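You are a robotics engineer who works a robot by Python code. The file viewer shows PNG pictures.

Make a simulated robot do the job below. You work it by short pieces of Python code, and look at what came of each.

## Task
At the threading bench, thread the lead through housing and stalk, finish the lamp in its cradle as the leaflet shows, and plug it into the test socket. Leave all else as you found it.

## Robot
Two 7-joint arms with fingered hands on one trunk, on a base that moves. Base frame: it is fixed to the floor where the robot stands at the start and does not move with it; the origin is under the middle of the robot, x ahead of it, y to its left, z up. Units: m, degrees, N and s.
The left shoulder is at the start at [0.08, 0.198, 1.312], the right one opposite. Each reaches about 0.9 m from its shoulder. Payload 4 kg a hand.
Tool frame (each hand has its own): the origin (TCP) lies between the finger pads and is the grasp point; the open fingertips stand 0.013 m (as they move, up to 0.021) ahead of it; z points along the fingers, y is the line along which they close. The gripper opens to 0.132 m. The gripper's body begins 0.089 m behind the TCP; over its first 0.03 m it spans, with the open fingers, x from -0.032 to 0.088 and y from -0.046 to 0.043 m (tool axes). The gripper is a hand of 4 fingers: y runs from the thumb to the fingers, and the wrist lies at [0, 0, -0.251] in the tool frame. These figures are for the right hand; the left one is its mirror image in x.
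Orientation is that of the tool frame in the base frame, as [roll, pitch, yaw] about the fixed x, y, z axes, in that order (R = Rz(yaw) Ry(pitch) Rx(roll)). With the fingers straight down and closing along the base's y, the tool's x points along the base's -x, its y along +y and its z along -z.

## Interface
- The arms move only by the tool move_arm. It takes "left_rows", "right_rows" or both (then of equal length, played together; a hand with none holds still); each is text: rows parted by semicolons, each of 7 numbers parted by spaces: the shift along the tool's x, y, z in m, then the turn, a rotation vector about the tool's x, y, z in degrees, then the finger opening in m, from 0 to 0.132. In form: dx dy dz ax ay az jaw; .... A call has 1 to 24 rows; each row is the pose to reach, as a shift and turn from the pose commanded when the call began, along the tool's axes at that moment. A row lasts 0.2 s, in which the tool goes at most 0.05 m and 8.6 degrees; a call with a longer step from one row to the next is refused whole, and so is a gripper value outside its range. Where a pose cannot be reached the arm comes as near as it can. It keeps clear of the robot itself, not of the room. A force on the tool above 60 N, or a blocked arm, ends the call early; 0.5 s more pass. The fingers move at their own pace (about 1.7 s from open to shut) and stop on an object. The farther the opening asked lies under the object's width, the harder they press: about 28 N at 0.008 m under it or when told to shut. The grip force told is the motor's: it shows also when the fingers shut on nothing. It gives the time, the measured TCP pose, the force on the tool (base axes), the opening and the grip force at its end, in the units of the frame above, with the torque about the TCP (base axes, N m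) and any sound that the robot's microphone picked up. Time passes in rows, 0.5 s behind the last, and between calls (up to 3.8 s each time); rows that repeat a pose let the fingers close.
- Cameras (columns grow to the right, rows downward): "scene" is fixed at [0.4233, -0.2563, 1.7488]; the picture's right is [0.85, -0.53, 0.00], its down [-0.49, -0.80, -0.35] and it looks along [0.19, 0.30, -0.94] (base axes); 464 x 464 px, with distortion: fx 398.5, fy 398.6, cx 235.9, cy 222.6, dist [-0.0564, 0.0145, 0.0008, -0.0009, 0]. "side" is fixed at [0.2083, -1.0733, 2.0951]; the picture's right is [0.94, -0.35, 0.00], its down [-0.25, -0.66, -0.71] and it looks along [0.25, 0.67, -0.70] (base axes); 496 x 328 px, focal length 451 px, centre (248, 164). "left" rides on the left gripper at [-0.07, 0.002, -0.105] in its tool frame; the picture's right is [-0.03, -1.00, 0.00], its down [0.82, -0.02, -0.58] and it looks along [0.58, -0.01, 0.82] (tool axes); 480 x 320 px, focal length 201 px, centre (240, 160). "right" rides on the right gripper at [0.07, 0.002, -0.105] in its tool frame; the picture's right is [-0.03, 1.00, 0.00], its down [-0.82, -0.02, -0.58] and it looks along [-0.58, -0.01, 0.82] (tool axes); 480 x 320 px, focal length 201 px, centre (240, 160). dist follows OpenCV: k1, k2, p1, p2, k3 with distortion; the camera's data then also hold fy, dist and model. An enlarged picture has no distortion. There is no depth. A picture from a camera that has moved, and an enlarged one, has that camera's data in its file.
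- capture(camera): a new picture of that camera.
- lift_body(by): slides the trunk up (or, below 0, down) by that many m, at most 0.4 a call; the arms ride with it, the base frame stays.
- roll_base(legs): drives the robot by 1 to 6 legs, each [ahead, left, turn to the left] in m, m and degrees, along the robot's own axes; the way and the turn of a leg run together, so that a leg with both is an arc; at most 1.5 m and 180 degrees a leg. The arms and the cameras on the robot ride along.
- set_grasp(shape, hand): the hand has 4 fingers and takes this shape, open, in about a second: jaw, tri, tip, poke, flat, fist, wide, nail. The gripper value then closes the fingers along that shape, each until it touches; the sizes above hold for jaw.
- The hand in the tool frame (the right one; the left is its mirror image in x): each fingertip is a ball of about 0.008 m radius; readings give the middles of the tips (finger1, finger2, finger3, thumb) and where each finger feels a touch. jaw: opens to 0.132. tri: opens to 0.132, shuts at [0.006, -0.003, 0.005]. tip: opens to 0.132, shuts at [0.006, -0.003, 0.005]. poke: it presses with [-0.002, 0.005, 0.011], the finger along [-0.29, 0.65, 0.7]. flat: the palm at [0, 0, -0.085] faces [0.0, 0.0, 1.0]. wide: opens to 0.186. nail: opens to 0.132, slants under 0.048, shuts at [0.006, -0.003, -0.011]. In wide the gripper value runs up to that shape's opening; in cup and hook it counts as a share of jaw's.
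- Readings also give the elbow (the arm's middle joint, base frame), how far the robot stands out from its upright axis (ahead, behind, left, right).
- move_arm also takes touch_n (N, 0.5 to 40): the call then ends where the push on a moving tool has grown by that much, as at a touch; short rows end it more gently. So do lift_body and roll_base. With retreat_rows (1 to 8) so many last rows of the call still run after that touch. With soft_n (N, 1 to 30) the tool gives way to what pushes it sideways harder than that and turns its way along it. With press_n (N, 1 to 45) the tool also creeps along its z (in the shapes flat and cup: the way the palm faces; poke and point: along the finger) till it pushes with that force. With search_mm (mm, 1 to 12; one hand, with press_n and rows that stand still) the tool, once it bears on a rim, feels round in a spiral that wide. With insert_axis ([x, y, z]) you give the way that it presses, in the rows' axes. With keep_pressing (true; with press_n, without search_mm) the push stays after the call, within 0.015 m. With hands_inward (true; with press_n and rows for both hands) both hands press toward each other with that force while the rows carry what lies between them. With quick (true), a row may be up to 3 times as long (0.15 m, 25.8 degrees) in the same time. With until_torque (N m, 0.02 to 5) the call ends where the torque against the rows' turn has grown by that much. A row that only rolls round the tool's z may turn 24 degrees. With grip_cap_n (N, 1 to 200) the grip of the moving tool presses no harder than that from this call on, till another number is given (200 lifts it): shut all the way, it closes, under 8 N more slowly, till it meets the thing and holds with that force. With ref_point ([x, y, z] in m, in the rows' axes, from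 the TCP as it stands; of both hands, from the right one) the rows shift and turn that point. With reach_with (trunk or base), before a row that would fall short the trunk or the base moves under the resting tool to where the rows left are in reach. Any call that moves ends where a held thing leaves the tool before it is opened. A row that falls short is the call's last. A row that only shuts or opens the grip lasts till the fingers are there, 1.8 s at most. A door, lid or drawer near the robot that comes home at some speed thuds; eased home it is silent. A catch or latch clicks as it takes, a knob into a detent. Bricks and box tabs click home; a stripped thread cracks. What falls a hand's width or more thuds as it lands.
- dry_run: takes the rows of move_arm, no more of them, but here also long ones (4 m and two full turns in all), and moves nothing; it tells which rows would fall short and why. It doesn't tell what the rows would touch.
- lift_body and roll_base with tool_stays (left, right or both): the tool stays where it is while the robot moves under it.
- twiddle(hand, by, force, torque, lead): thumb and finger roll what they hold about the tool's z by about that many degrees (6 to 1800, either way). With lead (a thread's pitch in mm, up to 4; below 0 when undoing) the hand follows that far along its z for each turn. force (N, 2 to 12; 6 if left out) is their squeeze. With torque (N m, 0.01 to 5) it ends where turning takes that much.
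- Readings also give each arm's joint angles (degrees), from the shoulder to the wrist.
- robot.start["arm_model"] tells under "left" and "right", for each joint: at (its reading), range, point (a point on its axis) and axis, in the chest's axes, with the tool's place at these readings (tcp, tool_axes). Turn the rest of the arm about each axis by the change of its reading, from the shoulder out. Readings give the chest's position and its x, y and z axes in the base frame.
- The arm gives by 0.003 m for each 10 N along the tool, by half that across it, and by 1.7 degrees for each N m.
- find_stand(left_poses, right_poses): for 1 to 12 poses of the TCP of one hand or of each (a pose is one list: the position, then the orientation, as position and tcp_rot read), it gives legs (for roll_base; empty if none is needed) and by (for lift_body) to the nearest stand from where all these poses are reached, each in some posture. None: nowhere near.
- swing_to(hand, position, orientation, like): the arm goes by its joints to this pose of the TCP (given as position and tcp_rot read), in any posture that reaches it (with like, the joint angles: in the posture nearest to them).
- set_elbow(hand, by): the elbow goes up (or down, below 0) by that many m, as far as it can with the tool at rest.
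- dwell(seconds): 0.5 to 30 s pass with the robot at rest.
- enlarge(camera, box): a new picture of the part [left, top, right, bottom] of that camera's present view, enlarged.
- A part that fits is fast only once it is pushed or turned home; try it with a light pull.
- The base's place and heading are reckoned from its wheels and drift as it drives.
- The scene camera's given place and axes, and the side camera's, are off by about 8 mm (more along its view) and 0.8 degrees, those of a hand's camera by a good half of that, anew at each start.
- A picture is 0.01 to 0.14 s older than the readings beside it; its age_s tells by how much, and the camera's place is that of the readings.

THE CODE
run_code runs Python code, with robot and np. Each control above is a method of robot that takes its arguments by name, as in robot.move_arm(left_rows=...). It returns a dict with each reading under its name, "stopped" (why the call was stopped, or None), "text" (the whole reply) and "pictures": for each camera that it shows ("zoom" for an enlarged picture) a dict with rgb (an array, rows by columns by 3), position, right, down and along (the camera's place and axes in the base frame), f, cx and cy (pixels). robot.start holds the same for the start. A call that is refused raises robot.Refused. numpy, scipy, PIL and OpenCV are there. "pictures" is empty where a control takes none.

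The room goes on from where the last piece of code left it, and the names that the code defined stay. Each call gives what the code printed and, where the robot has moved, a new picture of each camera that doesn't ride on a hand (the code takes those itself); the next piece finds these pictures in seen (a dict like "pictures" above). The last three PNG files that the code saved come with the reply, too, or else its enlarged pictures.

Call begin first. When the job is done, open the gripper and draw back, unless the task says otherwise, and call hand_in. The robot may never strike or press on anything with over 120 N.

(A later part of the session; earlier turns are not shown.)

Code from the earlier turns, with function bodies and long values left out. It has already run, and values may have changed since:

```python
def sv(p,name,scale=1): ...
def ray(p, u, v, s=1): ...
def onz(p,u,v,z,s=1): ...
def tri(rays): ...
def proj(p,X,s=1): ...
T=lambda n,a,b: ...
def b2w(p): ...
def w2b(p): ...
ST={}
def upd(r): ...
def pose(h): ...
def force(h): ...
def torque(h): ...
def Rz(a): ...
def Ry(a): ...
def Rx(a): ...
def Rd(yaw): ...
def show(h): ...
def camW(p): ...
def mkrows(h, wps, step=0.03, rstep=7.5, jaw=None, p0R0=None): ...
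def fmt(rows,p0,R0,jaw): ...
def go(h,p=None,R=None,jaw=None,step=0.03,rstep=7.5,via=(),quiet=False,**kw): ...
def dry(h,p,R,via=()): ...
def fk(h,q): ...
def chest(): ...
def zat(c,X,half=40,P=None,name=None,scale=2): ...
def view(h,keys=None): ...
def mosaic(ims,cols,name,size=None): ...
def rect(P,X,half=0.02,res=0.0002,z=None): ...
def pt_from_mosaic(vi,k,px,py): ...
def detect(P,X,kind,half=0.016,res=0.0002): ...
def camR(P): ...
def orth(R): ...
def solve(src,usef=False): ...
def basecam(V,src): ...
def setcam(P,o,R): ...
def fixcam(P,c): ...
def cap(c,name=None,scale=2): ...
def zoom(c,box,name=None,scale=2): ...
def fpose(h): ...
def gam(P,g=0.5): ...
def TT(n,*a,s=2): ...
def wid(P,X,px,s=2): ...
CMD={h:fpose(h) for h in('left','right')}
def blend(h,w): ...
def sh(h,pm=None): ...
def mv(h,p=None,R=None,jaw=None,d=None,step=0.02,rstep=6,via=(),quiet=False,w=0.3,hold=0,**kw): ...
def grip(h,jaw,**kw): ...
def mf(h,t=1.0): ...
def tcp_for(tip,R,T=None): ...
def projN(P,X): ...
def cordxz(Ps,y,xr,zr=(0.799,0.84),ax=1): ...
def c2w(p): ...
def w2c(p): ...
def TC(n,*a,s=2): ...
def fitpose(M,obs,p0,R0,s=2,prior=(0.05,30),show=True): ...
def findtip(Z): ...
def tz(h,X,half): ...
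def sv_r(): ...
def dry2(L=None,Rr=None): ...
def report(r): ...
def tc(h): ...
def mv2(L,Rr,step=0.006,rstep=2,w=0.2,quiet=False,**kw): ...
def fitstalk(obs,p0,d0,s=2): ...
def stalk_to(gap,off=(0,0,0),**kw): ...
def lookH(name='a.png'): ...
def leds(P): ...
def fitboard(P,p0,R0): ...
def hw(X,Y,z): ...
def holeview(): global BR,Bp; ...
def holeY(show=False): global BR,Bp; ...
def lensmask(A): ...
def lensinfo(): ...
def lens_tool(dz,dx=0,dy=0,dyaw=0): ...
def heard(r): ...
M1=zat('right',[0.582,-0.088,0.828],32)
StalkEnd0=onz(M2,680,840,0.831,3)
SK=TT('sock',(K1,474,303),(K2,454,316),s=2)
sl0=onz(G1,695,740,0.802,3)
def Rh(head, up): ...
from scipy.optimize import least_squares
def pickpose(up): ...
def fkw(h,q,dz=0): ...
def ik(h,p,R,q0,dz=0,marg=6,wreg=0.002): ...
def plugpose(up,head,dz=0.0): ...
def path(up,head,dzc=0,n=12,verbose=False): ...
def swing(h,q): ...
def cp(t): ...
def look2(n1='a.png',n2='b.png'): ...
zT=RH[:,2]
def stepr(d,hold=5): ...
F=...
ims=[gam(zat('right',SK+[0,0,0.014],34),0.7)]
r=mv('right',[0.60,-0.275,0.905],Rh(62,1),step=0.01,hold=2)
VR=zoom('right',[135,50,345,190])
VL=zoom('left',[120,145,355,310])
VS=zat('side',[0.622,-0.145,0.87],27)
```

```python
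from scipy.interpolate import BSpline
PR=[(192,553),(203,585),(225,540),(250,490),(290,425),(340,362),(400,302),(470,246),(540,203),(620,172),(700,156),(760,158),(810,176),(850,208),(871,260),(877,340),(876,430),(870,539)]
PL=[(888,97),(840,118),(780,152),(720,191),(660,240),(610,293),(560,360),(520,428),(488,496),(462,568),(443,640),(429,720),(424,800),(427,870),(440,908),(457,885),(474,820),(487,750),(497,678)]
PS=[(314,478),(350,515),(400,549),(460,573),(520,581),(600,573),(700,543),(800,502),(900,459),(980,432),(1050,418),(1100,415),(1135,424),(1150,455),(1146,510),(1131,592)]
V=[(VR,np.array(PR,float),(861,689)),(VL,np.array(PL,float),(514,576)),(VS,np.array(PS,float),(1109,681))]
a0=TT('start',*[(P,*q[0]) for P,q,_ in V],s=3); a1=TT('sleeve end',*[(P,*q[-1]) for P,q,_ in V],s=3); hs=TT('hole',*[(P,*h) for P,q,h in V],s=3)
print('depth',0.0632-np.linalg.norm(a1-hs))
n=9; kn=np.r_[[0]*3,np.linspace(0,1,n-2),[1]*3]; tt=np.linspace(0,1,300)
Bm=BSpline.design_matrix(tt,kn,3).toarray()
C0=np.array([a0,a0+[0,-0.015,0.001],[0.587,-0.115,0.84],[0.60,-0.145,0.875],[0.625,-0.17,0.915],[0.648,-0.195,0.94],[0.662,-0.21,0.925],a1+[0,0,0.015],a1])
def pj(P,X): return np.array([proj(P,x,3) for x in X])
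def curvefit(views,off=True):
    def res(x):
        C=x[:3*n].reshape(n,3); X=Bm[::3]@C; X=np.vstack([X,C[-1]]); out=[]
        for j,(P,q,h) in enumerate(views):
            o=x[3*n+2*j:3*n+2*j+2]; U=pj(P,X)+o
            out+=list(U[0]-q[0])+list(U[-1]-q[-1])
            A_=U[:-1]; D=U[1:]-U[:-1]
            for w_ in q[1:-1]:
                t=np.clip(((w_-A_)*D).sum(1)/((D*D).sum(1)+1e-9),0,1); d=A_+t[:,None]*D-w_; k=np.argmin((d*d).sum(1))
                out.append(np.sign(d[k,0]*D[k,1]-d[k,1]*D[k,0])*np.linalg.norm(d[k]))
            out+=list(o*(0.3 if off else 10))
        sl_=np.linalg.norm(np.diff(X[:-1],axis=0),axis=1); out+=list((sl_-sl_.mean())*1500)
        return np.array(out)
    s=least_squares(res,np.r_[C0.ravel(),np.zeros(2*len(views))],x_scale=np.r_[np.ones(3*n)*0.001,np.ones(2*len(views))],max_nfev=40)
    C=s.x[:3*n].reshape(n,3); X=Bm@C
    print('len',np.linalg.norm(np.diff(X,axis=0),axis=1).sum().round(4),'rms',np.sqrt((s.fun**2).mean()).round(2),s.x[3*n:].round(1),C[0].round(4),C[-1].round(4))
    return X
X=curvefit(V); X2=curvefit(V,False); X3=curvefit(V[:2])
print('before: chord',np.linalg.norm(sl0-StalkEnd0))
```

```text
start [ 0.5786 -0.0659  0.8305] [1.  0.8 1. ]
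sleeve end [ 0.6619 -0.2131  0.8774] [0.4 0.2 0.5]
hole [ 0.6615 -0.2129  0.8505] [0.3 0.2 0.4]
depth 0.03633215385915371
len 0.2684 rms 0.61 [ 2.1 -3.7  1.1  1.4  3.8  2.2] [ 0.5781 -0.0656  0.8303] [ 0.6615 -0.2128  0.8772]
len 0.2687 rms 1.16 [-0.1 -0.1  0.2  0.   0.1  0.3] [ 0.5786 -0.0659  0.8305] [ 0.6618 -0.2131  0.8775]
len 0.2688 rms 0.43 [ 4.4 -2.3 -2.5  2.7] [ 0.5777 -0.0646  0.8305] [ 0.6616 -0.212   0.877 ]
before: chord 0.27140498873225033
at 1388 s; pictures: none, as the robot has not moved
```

```python
r=mv('right',[0.585,-0.31,0.91],Rh(45,1),step=0.01)
rr=robot.lift_body(by=0.06); upd(rr); print(rr['stopped'])
for h in ('left','right'): CMD[h]=fpose(h); sh(h)
r=mv('left',[0.55,0.0,0.93],Rd(110),jaw=0.09)
r=mv('left',[0.58,-0.03,0.895],Rd(90),hold=3)
T1=zoom('left',[150,0,330,215]); sv(gam(T1,0.55),'a.png',3)
T2=zoom('left',[190,0,290,110]); sv(gam(T2,0.55),'b.png',3)
T3=zoom('left',[190,100,290,210]); sv(gam(T3,0.5),'c.png',3)
```

```text
right p [ 0.5838 -0.3095  0.9103] z [ 0.708  0.706 -0.004] x [0.002 0.004 1.   ] gap 0.1192 gf 0.2 F [ 0.6  0.8 -0.6] q [41, 8, 26, 41, 123, -104, 18]
None
left p [ 0.5006 -0.0602  0.9888] z [ 0.006 -0.001 -1.   ] x [ 0.866 -0.5    0.006] gap 0.1189 gf 0.0 F [-0.4  0.6  0.2] q [-31, 17, 34, 66, 108, 161, 20]
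right p [ 0.5837 -0.3088  0.9701] z [ 0.707  0.707 -0.003] x [0.002 0.003 1.   ] gap 0.1192 gf 0.0 F [0.1 0.1 0.1] q [41, 7, 26, 41, 123, -104, 18]
left p [ 0.5494 -0.0003  0.9297] z [ 0.  0. -1.] x [ 0.34 -0.94 -0.  ] gap 0.0875 gf 0.0 F [ 1.2 -0.5 -0.8] q [-23, 21, 25, 61, 126, 138, -10]
left p [ 0.5776 -0.0289  0.895 ] z [-0.005 -0.002 -1.   ] x [-0.002 -1.     0.002] gap 0.0875 gf 0.1 F [-0.8  0.   0.3] q [-24, 33, 14, 50, 138, 121, -17]
at 1394 s; pictures: scene, side, a.png, b.png, c.png
```

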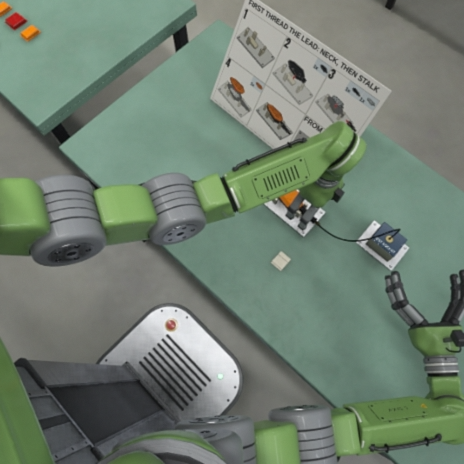

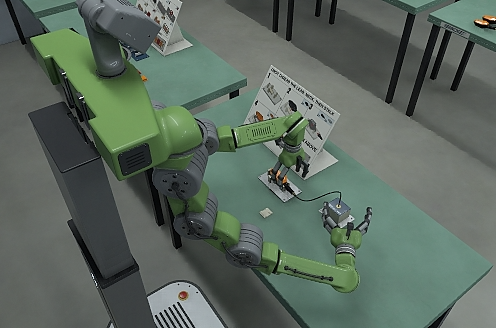

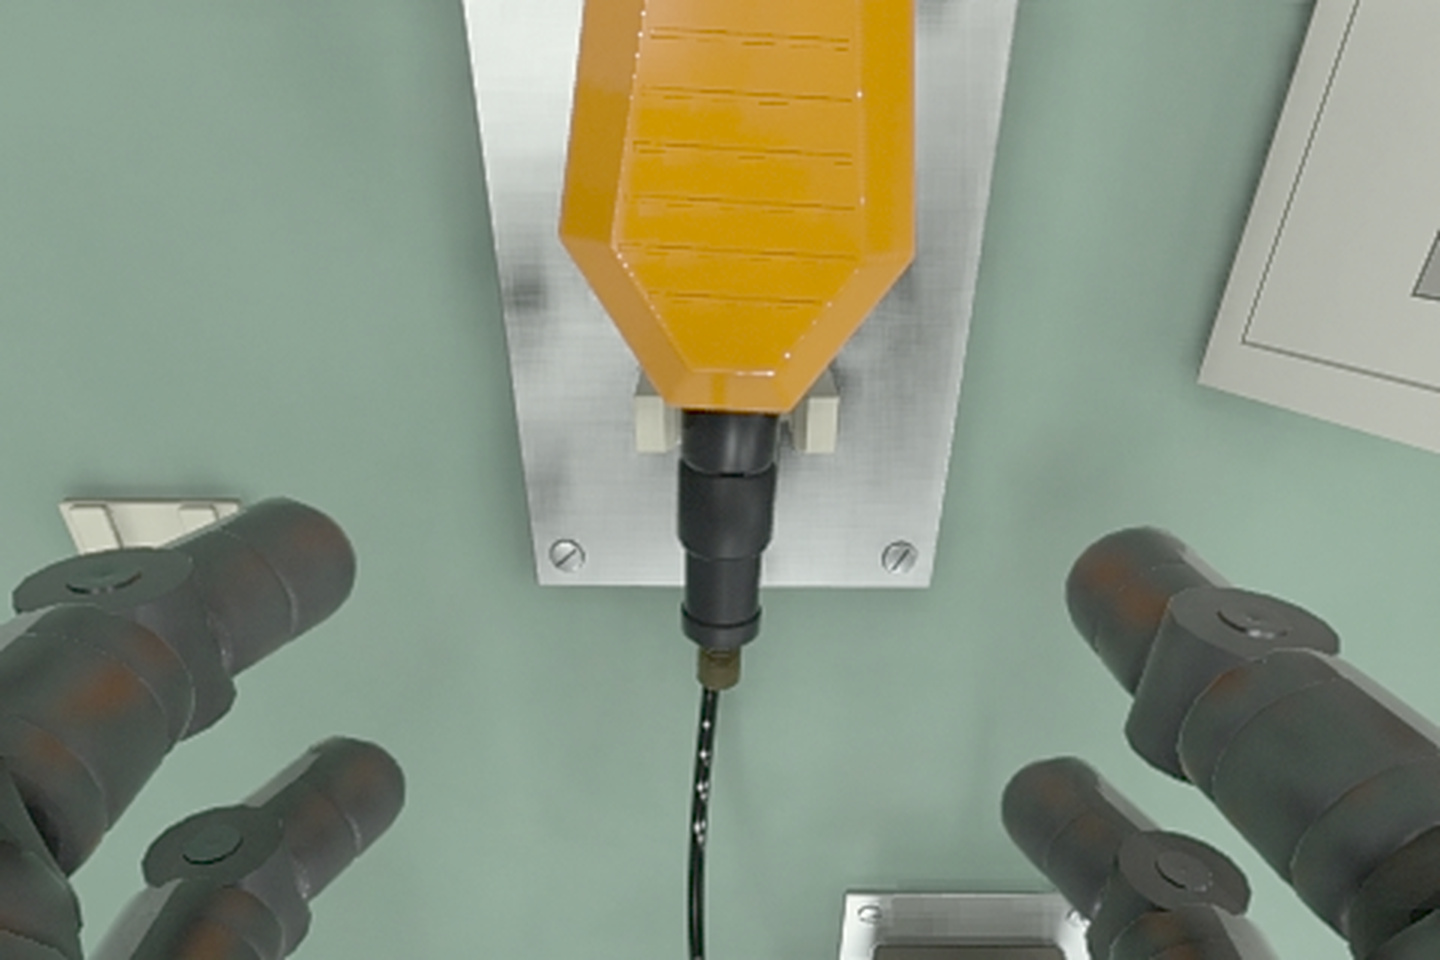

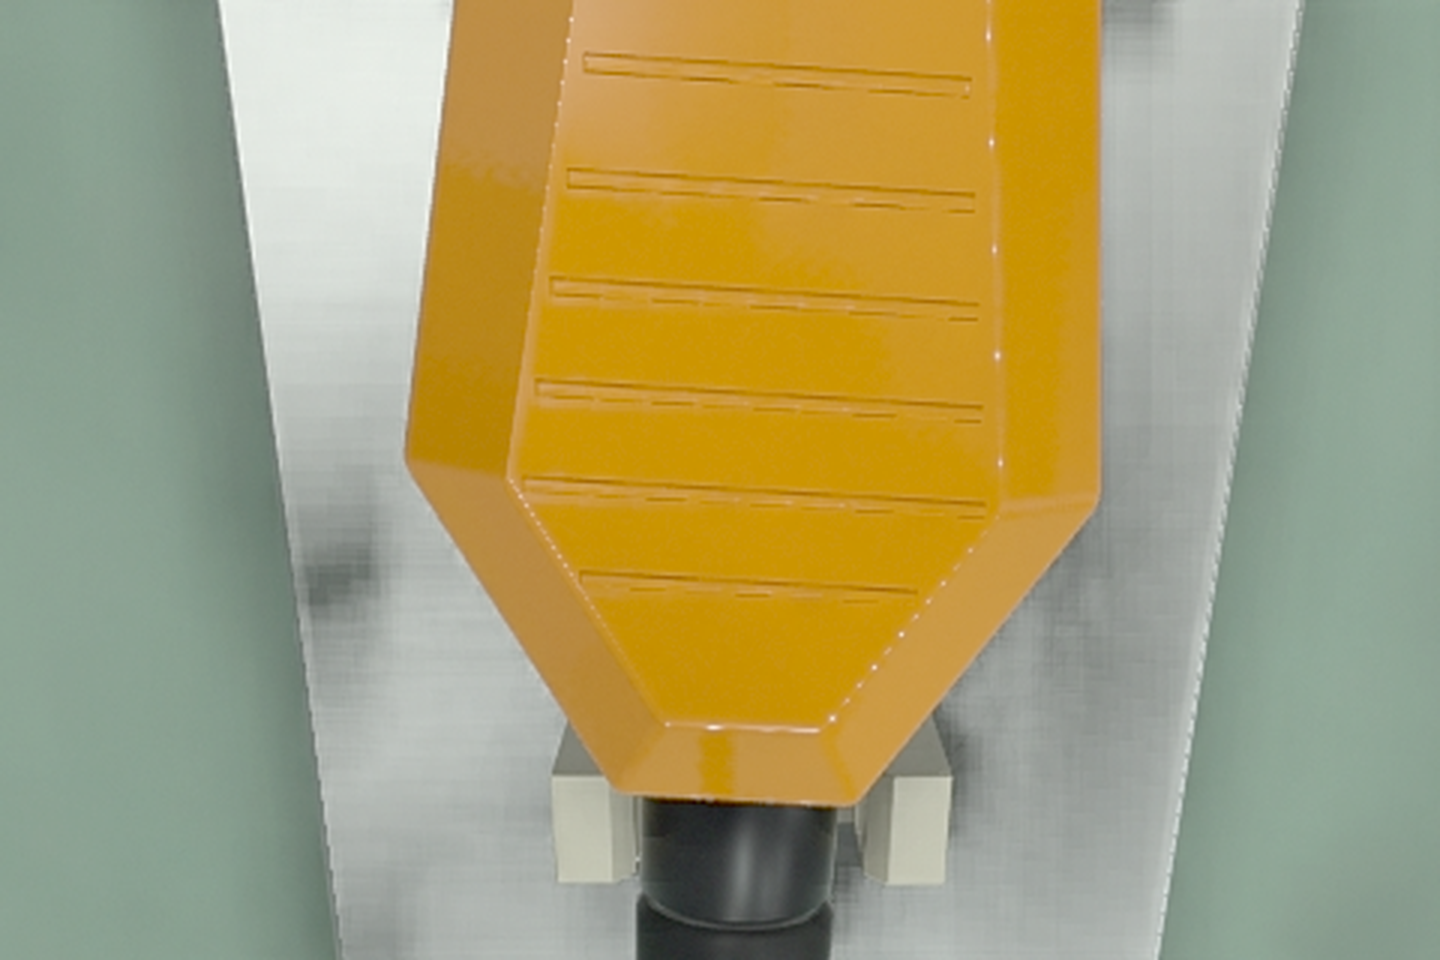

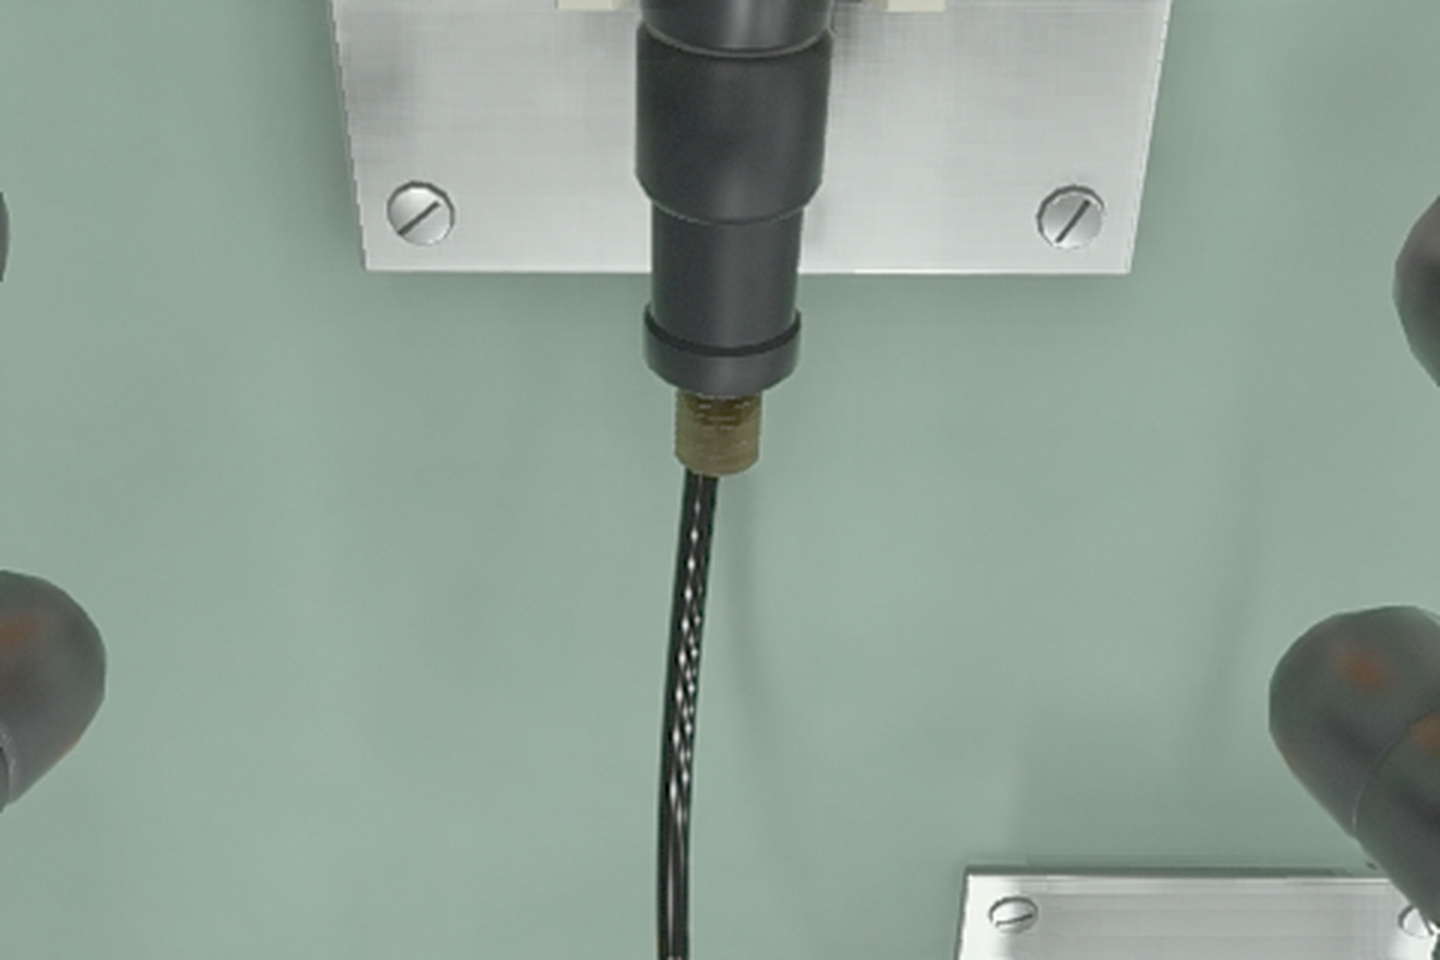

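```python
sX=np.r_[0,np.cumsum(np.linalg.norm(np.diff(X2,axis=0),axis=1))]
def at(s): return np.array([np.interp(s,sX,X2[:,k]) for k in range(3)])
for s_ in (0,0.01,0.018,0.03,0.04,0.055,0.07,0.09,0.12): print(s_,at(s_).round(4))
for uv in [(702,480),(690,620),(678,760)]: print(onz(T3,*uv,0.8315,3))
print(ST['left_shape'])
pp=at(0.018)
Rq=Rd(88)
PK1=np.array([-0.018,0,0.0065])
r=mv('left',tcp_for(pp+[0,0,0.045],Rq,PK1),Rq,jaw=0.04,step=0.01,hold=3)
r=mv('left',tcp_for(pp+[0,0,0.0],Rq,PK1),Rq,step=0.005,hold=3)
U0=zoom('left',[170,40,310,210]); sv(gam(U0,0.55),'a.png',3)
p,R=fpose('left')
W1=zat('right',pp+[0,-0.015,0.005],30); sv(gam(W1,0.6),'b.png',2)
S=zat('side',pp,20,name='c.png',scale=2)
```

```text
0 [ 0.5786 -0.0659  0.8305]
0.01 [ 0.5777 -0.0758  0.8312]
0.018 [ 0.5771 -0.0836  0.833 ]
0.03 [ 0.5762 -0.0948  0.837 ]
0.04 [ 0.5758 -0.1039  0.8413]
0.055 [ 0.5758 -0.1168  0.8488]
0.07 [ 0.5768 -0.129   0.8576]
0.09 [ 0.58   -0.1437  0.8707]
0.12 [ 0.5888 -0.1627  0.8921]
[ 0.5774 -0.0665  0.8315]
[ 0.5764 -0.0863  0.8315]
[ 0.5753 -0.1086  0.8315]
jaw
left p [ 0.5759 -0.1023  0.8845] z [-0.002  0.    -1.   ] x [-0.03 -1.   -0.  ] gap 0.0398 gf 0.0 F [-0.3 -0.5  0.6] q [-31, 45, 5, 39, 144, 109, -6]
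left p [ 0.5753 -0.102   0.84  ] z [-0.005  0.001 -1.   ] x [-0.038 -0.999 -0.001] gap 0.0398 gf 0.1 F [ 0.6  0.3 -0.5] q [-31, 53, -4, 29, 151, 94, 0]
at 1400 s; pictures: scene, side, a.png, b.png, c.png
```

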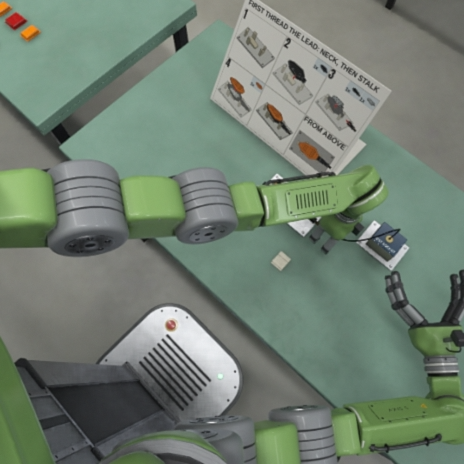

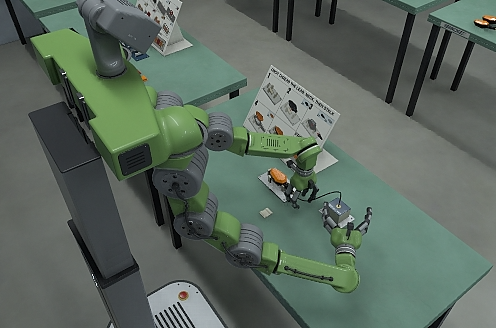

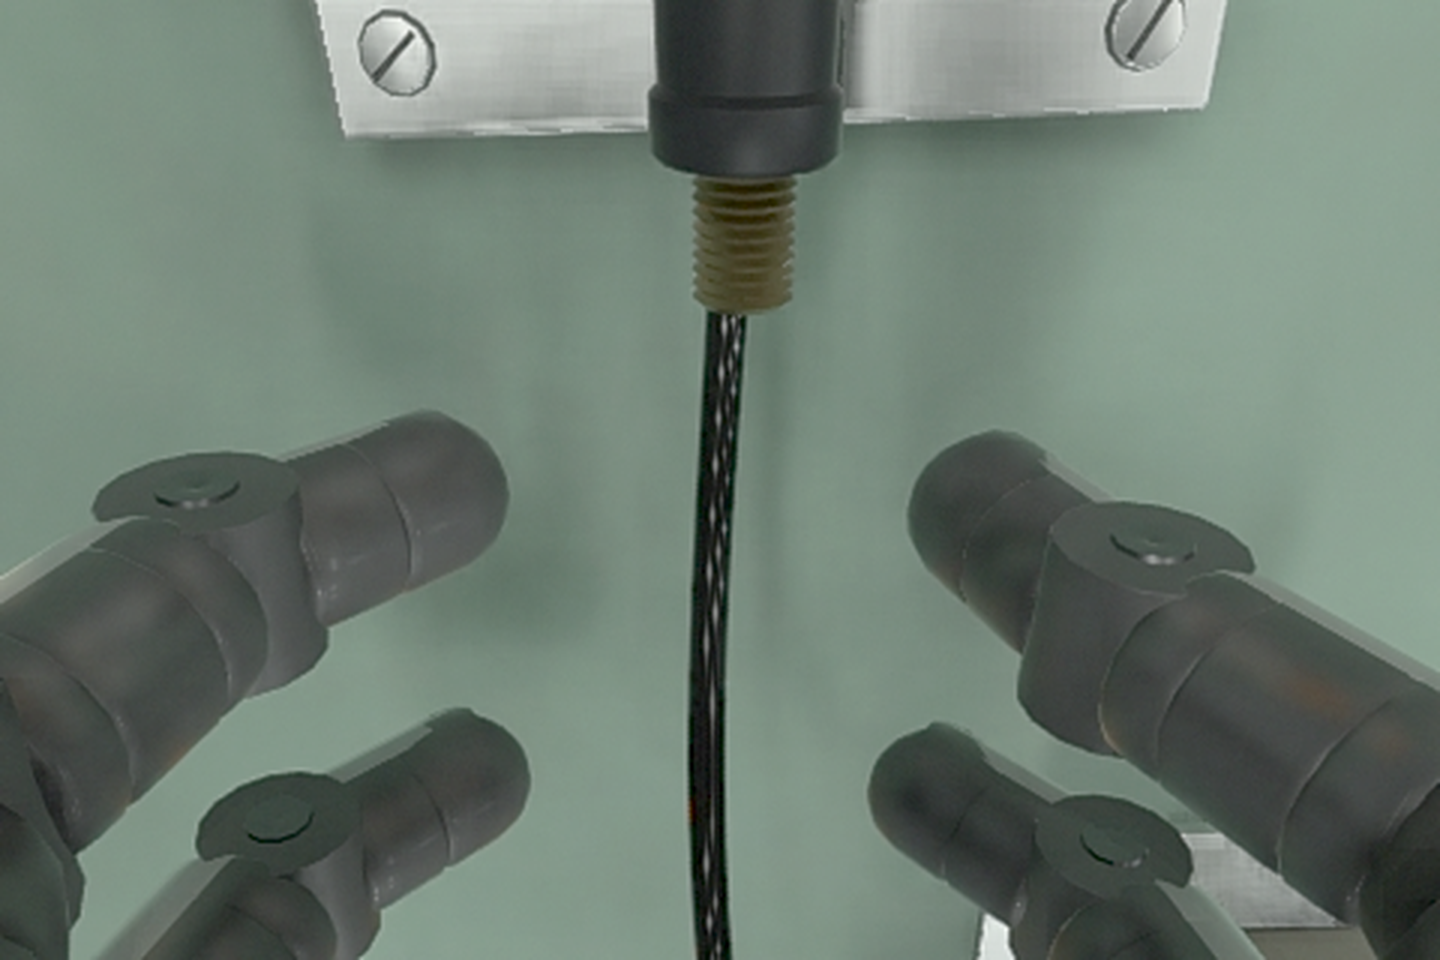

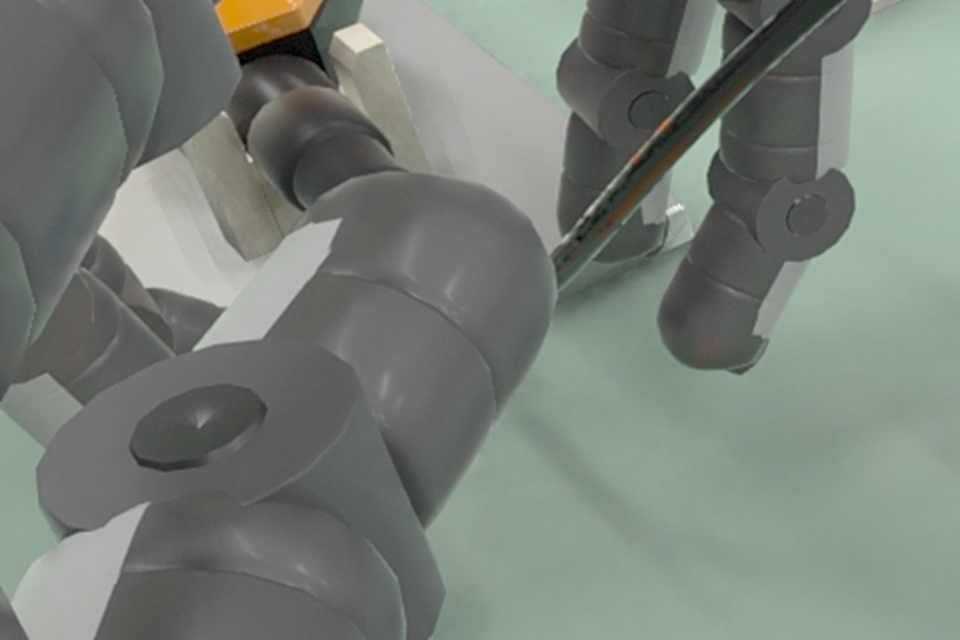

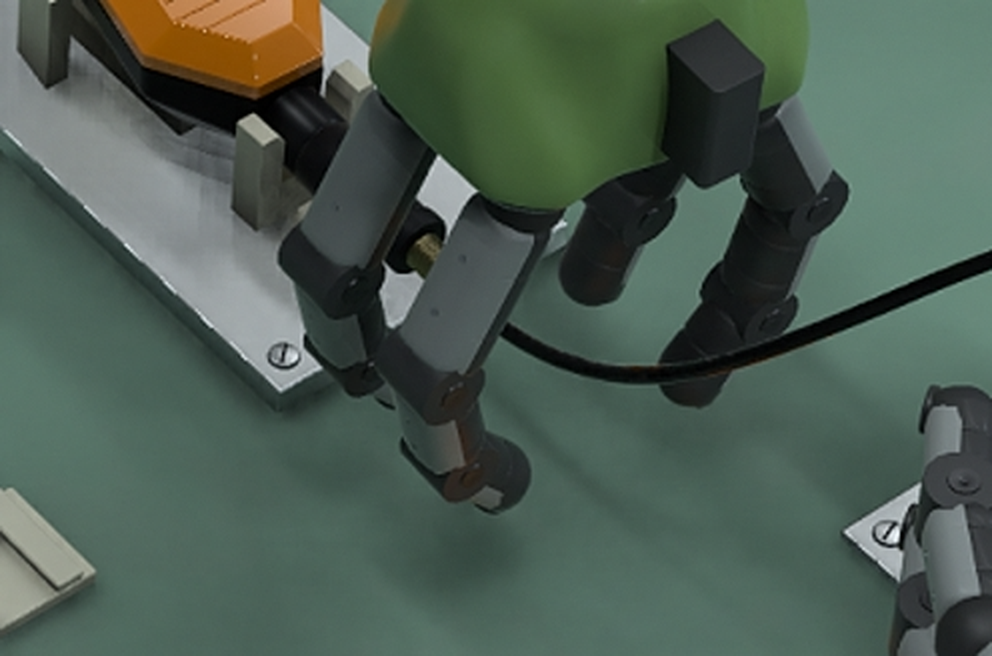

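```python
r=mv('left',d=[0.0007,0,-0.001],step=0.001,hold=2,quiet=True)
def uview():
    return zoom('left',[190,30,290,140])
ims=[gam(uview(),0.55)]
r=grip('left',0.0,hold=10,grip_cap_n=12); print(mf('left')); tc('left')
ims.append(gam(uview(),0.55))
ud=np.array([-0.06,-1,0.08]); ud/=np.linalg.norm(ud)
for i in range(2):
    r=mv('left',d=ud*0.0012,step=0.001,hold=6,quiet=True,w=0.0); F=mf('left'); print(fpose('left')[0].round(4),F,heard(r))
    ims.append(gam(uview(),0.55))
    if F[1]>1.2: break
mosaic(ims,2,'a.png',(720,480))
```

```text
left p [ 0.577  -0.1023  0.8388] z [-0.004  0.001 -1.   ] x [-0.039 -0.999 -0.001] gap 0.0 gf 11.9 F [ 0.1  0.2 -0.1] q [-31, 54, -4, 28, 151, 94, 0]
[ 0.2903 -0.2726  0.3   ]
left touch None 
   tips [[-0.0183, 0.0091, 0.0059], [0.0184, 0.0034, 0.0068], [0.0184, -0.0062, 0.0062], [-0.0184, -0.0083, 0.0058]] gf 11.7
[ 0.577  -0.103   0.8387] [ 0.2632 -0.1001  0.08  ] []
[ 0.577  -0.1039  0.8388] [ 0.1388  0.2531 -0.03  ] []
at 1411 s; pictures: scene, side, a.png
```

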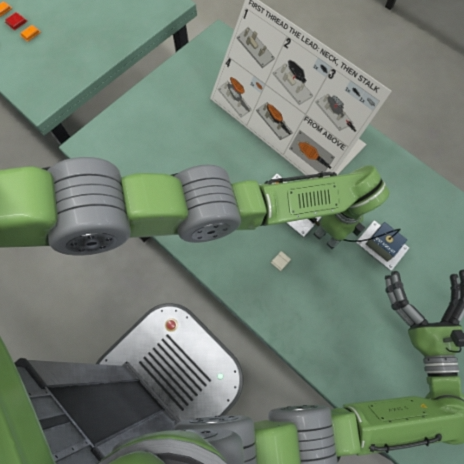

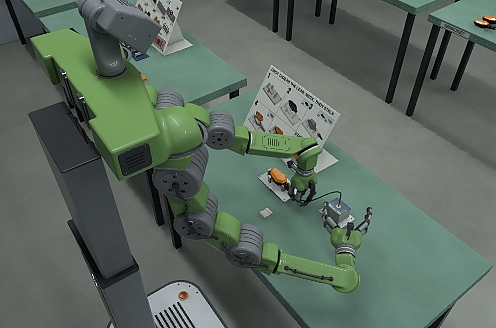

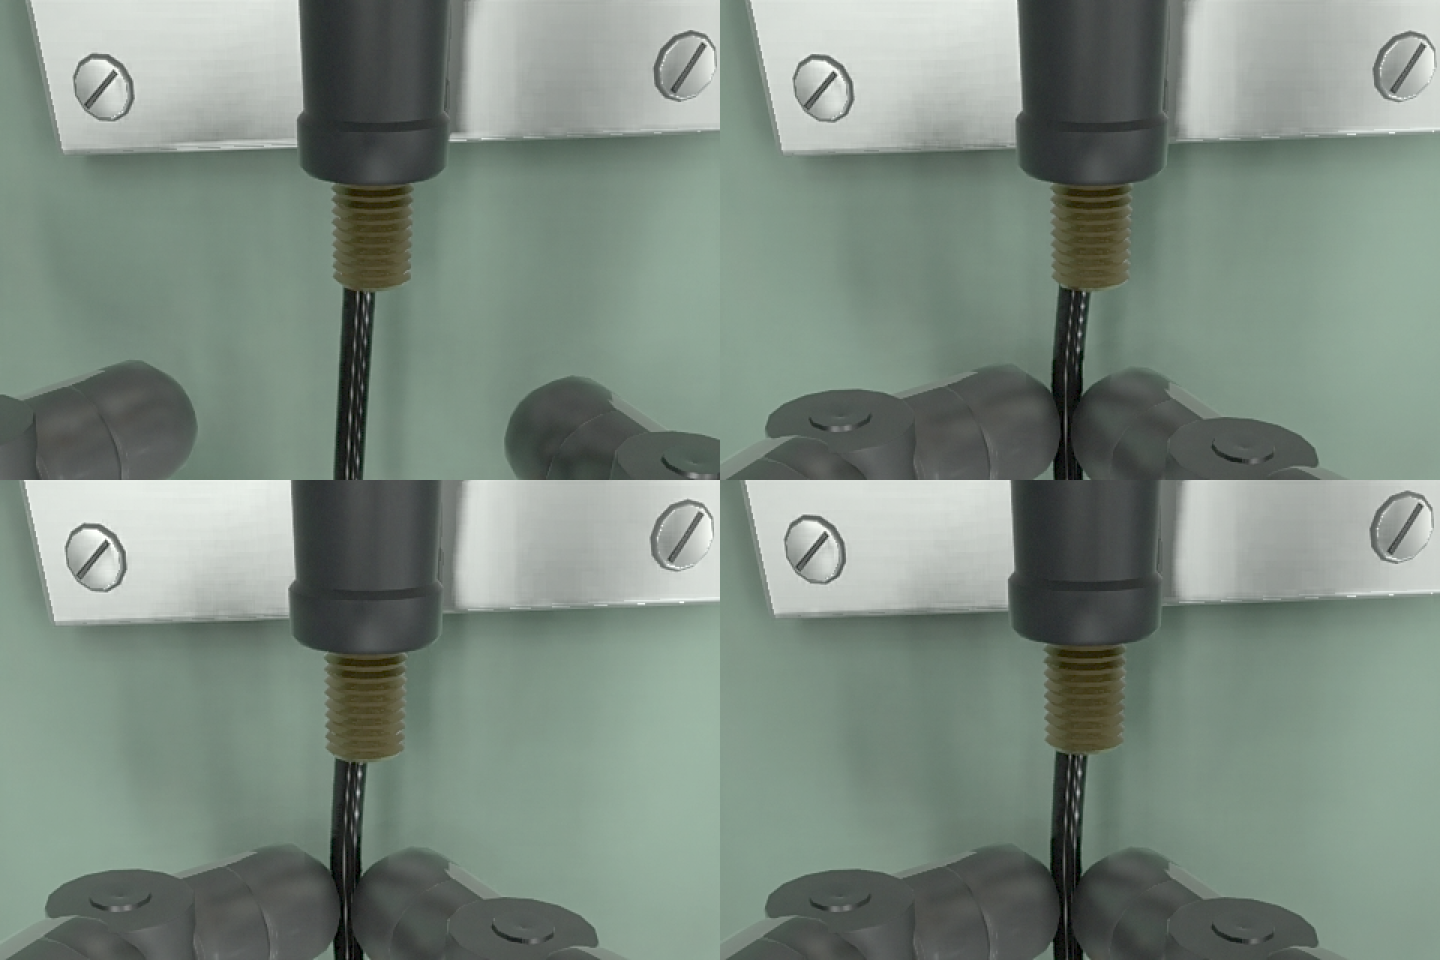

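```python
from PIL import Image, ImageDraw
def edges(P,v0,v1,uc,half=30):
    im=P['rgb'].astype(float); g=im[...,1]; out=[]
    for v in range(v0,v1):
        a=int(round(uc))-half; row=g[v,a:a+2*half]
        bgL=np.median(row[:6]); bgR=np.median(row[-6:]); dk=np.percentile(row,10)
        idx=np.nonzero(row<(min(bgL,bgR)+dk)/2)[0]
        if len(idx)<3: continue
        i0,i1=idx[0],idx[-1]
        if i0<4 or i1>len(row)-5: continue
        def sub(i,s):
            bg=row[i+3*s]; d=row[i-s*2:i-s*2+1].mean() if True else dk
            seg=row[min(i-s*1,i+s*3):max(i-s*1,i+s*3)+1]
            fr=np.clip((bg-seg)/(bg-d+1e-6),0,1).sum()
            return i-s*1.5+s*fr
        l=a+sub(i0,-1); r_=a+sub(i1,1); out.append((v,l,r_)); uc=(l+r_)/2
    return np.array(out)
E=edges(M1,2,298,248)
def plot(series,name,W=1200,H=260):
    im=Image.new('RGB',(W,H*len(series)),'white'); d=ImageDraw.Draw(im)
    for k,(x,y,lab) in enumerate(series):
        x0,x1=x.min(),x.max(); y0,y1=np.percentile(y,0.5),np.percentile(y,99.5)
        X_=(x-x0)/(x1-x0)*(W-20)+10; Y_=H*k+H-20-(y-y0)/(y1-y0+1e-9)*(H-40)
        for t in np.arange(np.ceil(x0/5)*5,x1,5):
            xx=(t-x0)/(x1-x0)*(W-20)+10; d.line([xx,H*k,xx,H*k+H],fill=(220,220,220)); d.text((xx+2,H*k+H-12),str(int(t)),fill='black')
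        d.line(list(zip(X_,Y_)),fill='blue'); d.text((10,H*k+2),f'{lab} [{y0:.2f},{y1:.2f}]',fill='red')
    im.save(name)
c=(E[:,1]+E[:,2])/2
Wp=np.array([onz(M1,u_,v_,0.830-0.0,1) for u_,v_ in zip(c,E[:,0])])
s_=(StalkEnd0[1]-Wp[:,1])*1000
from scipy.signal import savgol_filter
plot([(s_,c-np.polyval(np.polyfit(E[:,0],c,1),E[:,0]),'dev px'),(s_,savgol_filter(c,21,2,deriv=1),'slope'),(s_,E[:,2]-E[:,1],'width')],'a.png')
U1=zoom('left',[215,75,265,135]); sv(gam(U1,0.4),'b.png',3)
```

```text
at 1411 s; pictures: a.png, b.png
```

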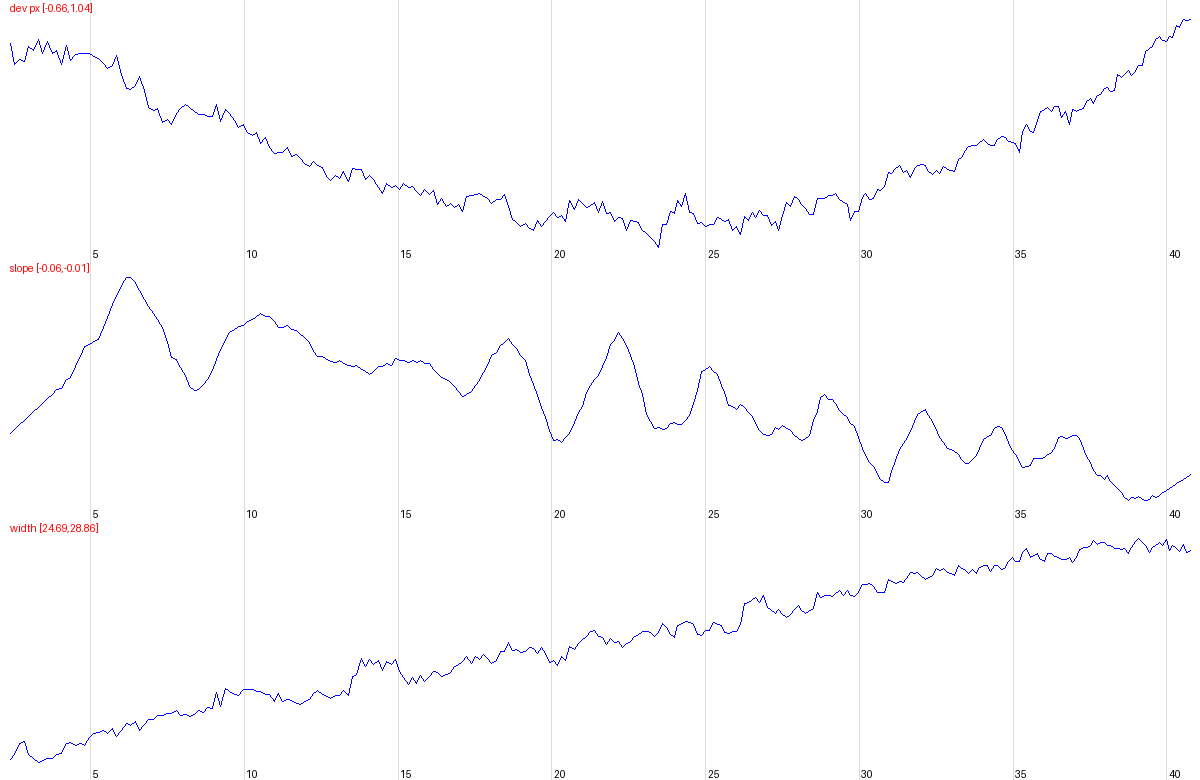

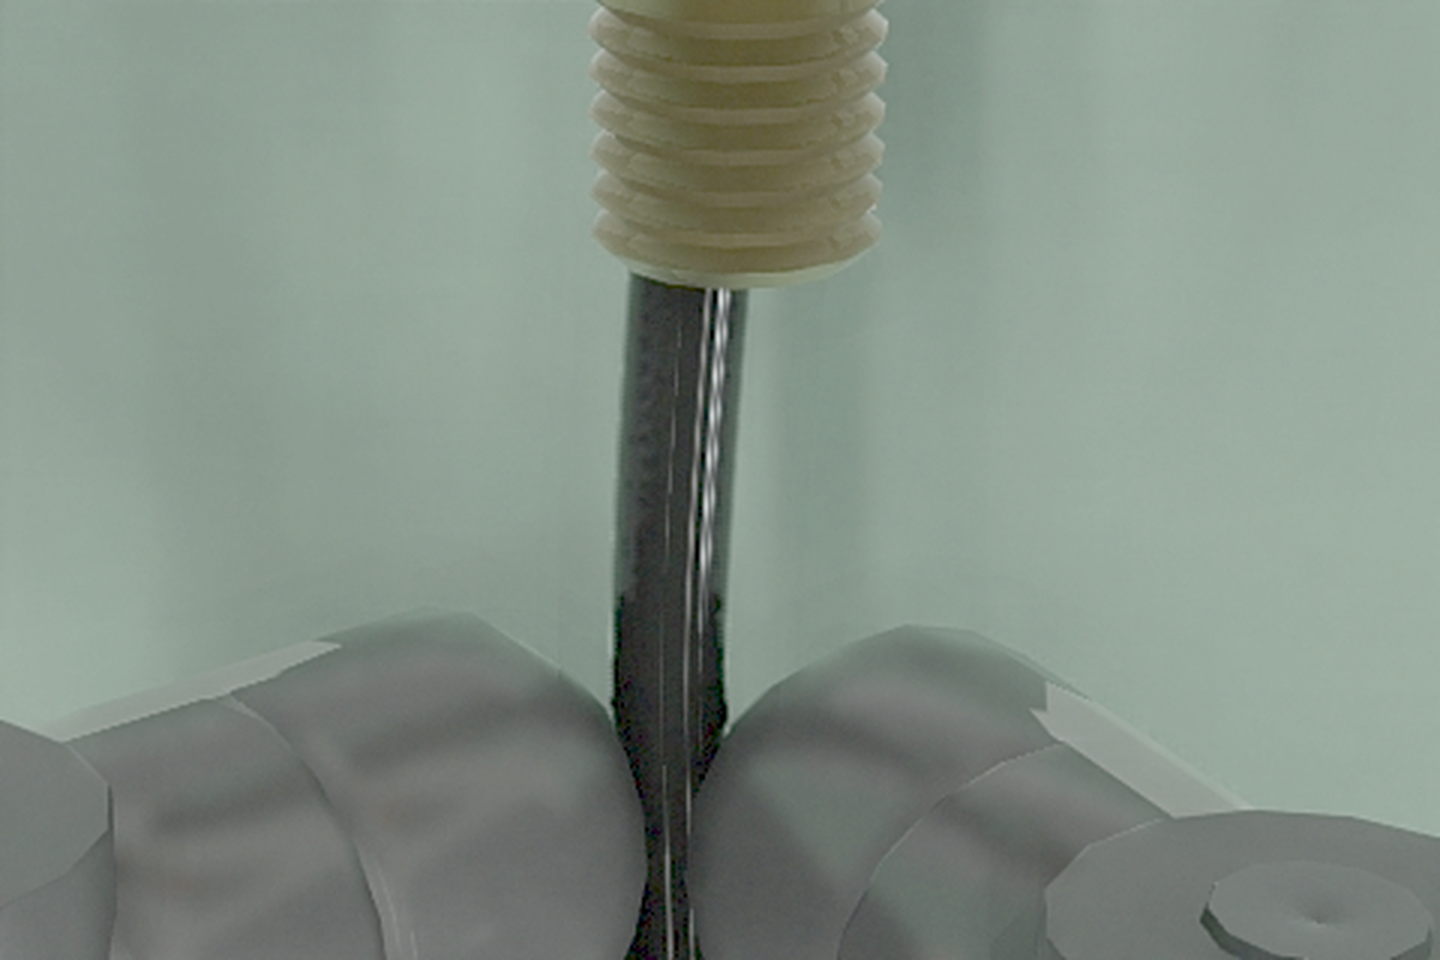

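```python
import cv2
Uref=uview(); gref=cv2.cvtColor(Uref['rgb'],cv2.COLOR_RGB2GRAY).astype(np.float32)
boxL=(190,55,296,185); boxS=(38,20,90,72)
def track(P,box):
    g=cv2.cvtColor(P['rgb'],cv2.COLOR_RGB2GRAY).astype(np.float32)
    pad=60; gp=cv2.copyMakeBorder(g,pad,pad,pad,pad,cv2.BORDER_REPLICATE)
    t=gref[box[1]:box[3],box[0]:box[2]]; m=cv2.matchTemplate(gp,t,cv2.TM_CCOEFF_NORMED)
    x0,y0=box[0]+pad,box[1]+pad; mm=np.full_like(m,-1); mm[max(0,y0-58):y0+70,max(0,x0-25):x0+25]=m[max(0,y0-58):y0+70,max(0,x0-25):x0+25]
    y,x=np.unravel_index(mm.argmax(),m.shape)
    dy=0.5*(m[y-1,x]-m[y+1,x])/(m[y-1,x]-2*m[y,x]+m[y+1,x]); dx=0.5*(m[y,x-1]-m[y,x+1])/(m[y,x-1]-2*m[y,x]+m[y,x+1])
    return x+dx-pad+(box[2]-box[0])/2,y+dy-pad+(box[3]-box[1])/2,m[y,x]
def meas():
    P=uview(); a=track(P,boxL); b=track(P,boxS)
    A_=onz(Uref,a[0],a[1],0.835,1); B_=onz(Uref,b[0],b[1],0.808,1)
    return np.array([A_[1],A_[1]-B_[1]])*1000,P,(round(a[2],2),round(b[2],2))
m0=meas()[0]; log=[]
def ustep(dmm):
    r=mv('left',d=ud*dmm/1000,step=0.001,hold=5,quiet=True,w=0.0); F=mf('left')
    m,P,q=meas(); m=m-m0; print(dmm,'slid out %.1f  lamp y %.1f'%(m[0]+1.8,m[1]),F.round(1),q,heard(r))
    log.append((m[0]+1.8,m[1])); return m,P,F
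ims=[]
for i in range(6):
    m,P,F=ustep(1.0); ims.append(gam(P,0.55))
    if m[1]<-0.5 or F[1]>1.0: break
mosaic(ims,3,'a.png',(480,320))
```

```text
1.0 slid out 3.1  lamp y -0.1 [ 0.5 -0.1  0. ] (np.float32(0.98), np.float32(0.97)) []
1.0 slid out 4.0  lamp y -0.1 [ 0.4  0.6 -0. ] (np.float32(0.98), np.float32(0.92)) []
1.0 slid out 4.9  lamp y -0.2 [-0.1 -0.3 -0.1] (np.float32(0.96), np.float32(0.88)) []
1.0 slid out 5.8  lamp y -0.2 [0.2 0.3 0.1] (np.float32(0.95), np.float32(0.8)) []
1.0 slid out 7.0  lamp y -0.1 [ 0.2  0.4 -0. ] (np.float32(0.94), np.float32(0.64)) []
1.0 slid out 8.0  lamp y 0.1 [ 0.2  0.3 -0.1] (np.float32(0.93), np.float32(0.54)) []
at 1426 s; pictures: scene, side, a.png
```

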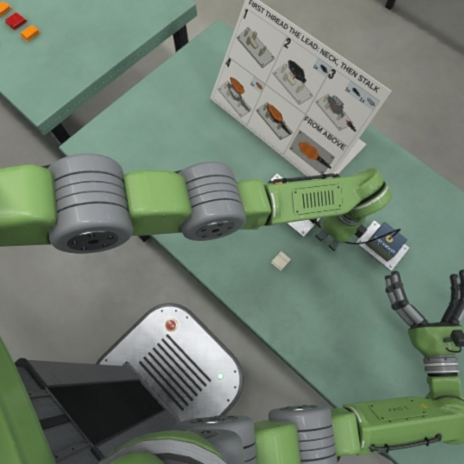

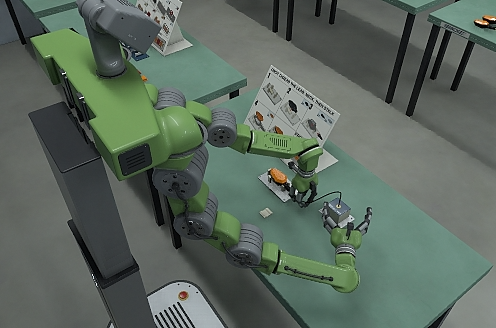

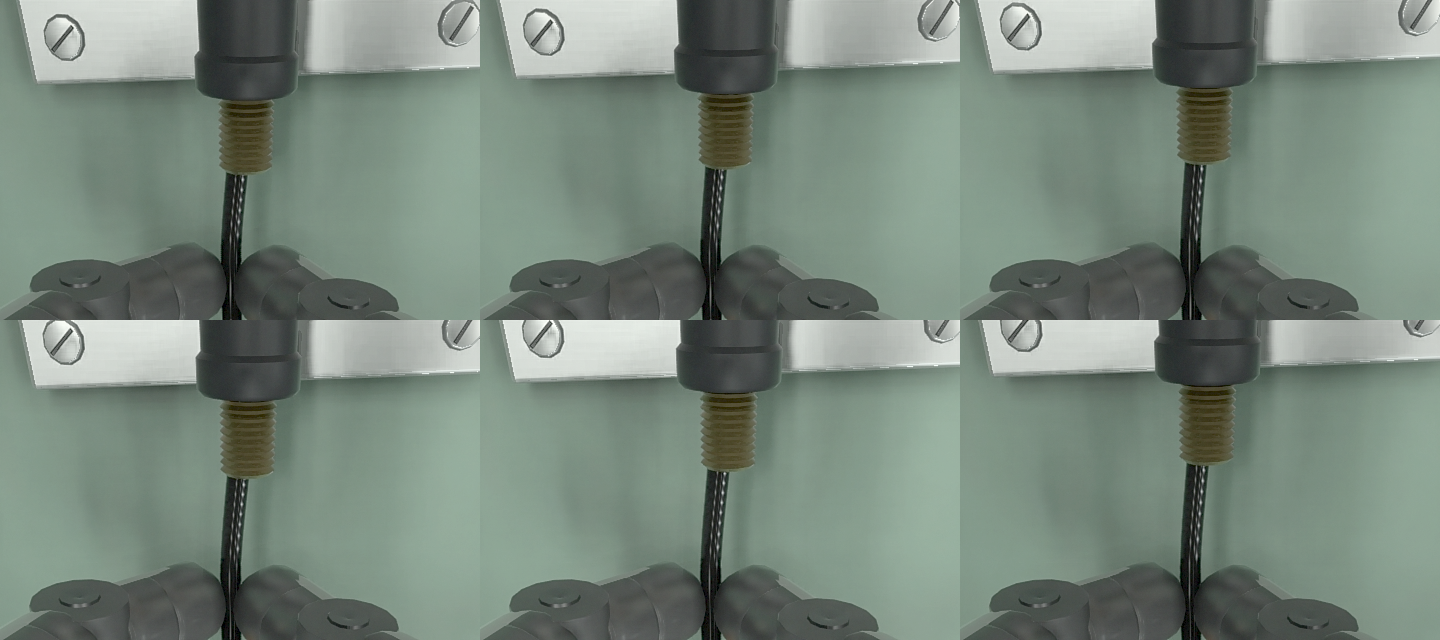

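```python
base=log[-1][0]
def uview(): return zoom('left',[190,8,290,118])
Uref=uview(); gref=cv2.cvtColor(Uref['rgb'],cv2.COLOR_RGB2GRAY).astype(np.float32)
boxL=(192,85,298,215); boxS=(36,50,88,102)
def meas():
    P=uview(); a=track(P,boxL); b=track(P,boxS)
    A_=onz(Uref,a[0],a[1],0.835,1); B_=onz(Uref,b[0],b[1],0.808,1)
    return np.array([A_[1],A_[1]-B_[1]])*1000,P,(round(float(a[2]),2),round(float(b[2]),2))
m0=meas()[0]
def ustep(dmm):
    r=mv('left',d=ud*dmm/1000,step=0.001,hold=5,quiet=True,w=0.0); F=mf('left')
    m,P,q=meas(); m=m-m0; print(dmm,'slid out %.1f  lamp y %.1f'%(m[0]+base,m[1]),F.round(1),q,heard(r))
    log.append((m[0]+base,m[1])); return m,P,F
ims=[gam(Uref,0.55)]
for i in range(5):
    m,P,F=ustep(1.0); ims.append(gam(P,0.55))
    if m[1]<-0.45 or F[1]>1.0: break
mosaic(ims,3,'a.png',(480,320))
```

```text
1.0 slid out 9.0  lamp y -0.1 [0.2 0.  0. ] (0.98, 0.95) []
1.0 slid out 9.0  lamp y -0.1 [0.3 0.2 0.1] (0.98, 0.95) []
1.0 slid out 10.8  lamp y -0.1 [-0.   0.2  0.1] (0.96, 0.92) []
1.0 slid out 11.8  lamp y -0.2 [ 0.2 -0.2  0. ] (0.95, 0.89) []
1.0 slid out 12.7  lamp y -0.5 [ 0.2 -0.  -0.1] (0.94, 0.87) []
at 1438 s; pictures: scene, side, a.png
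```

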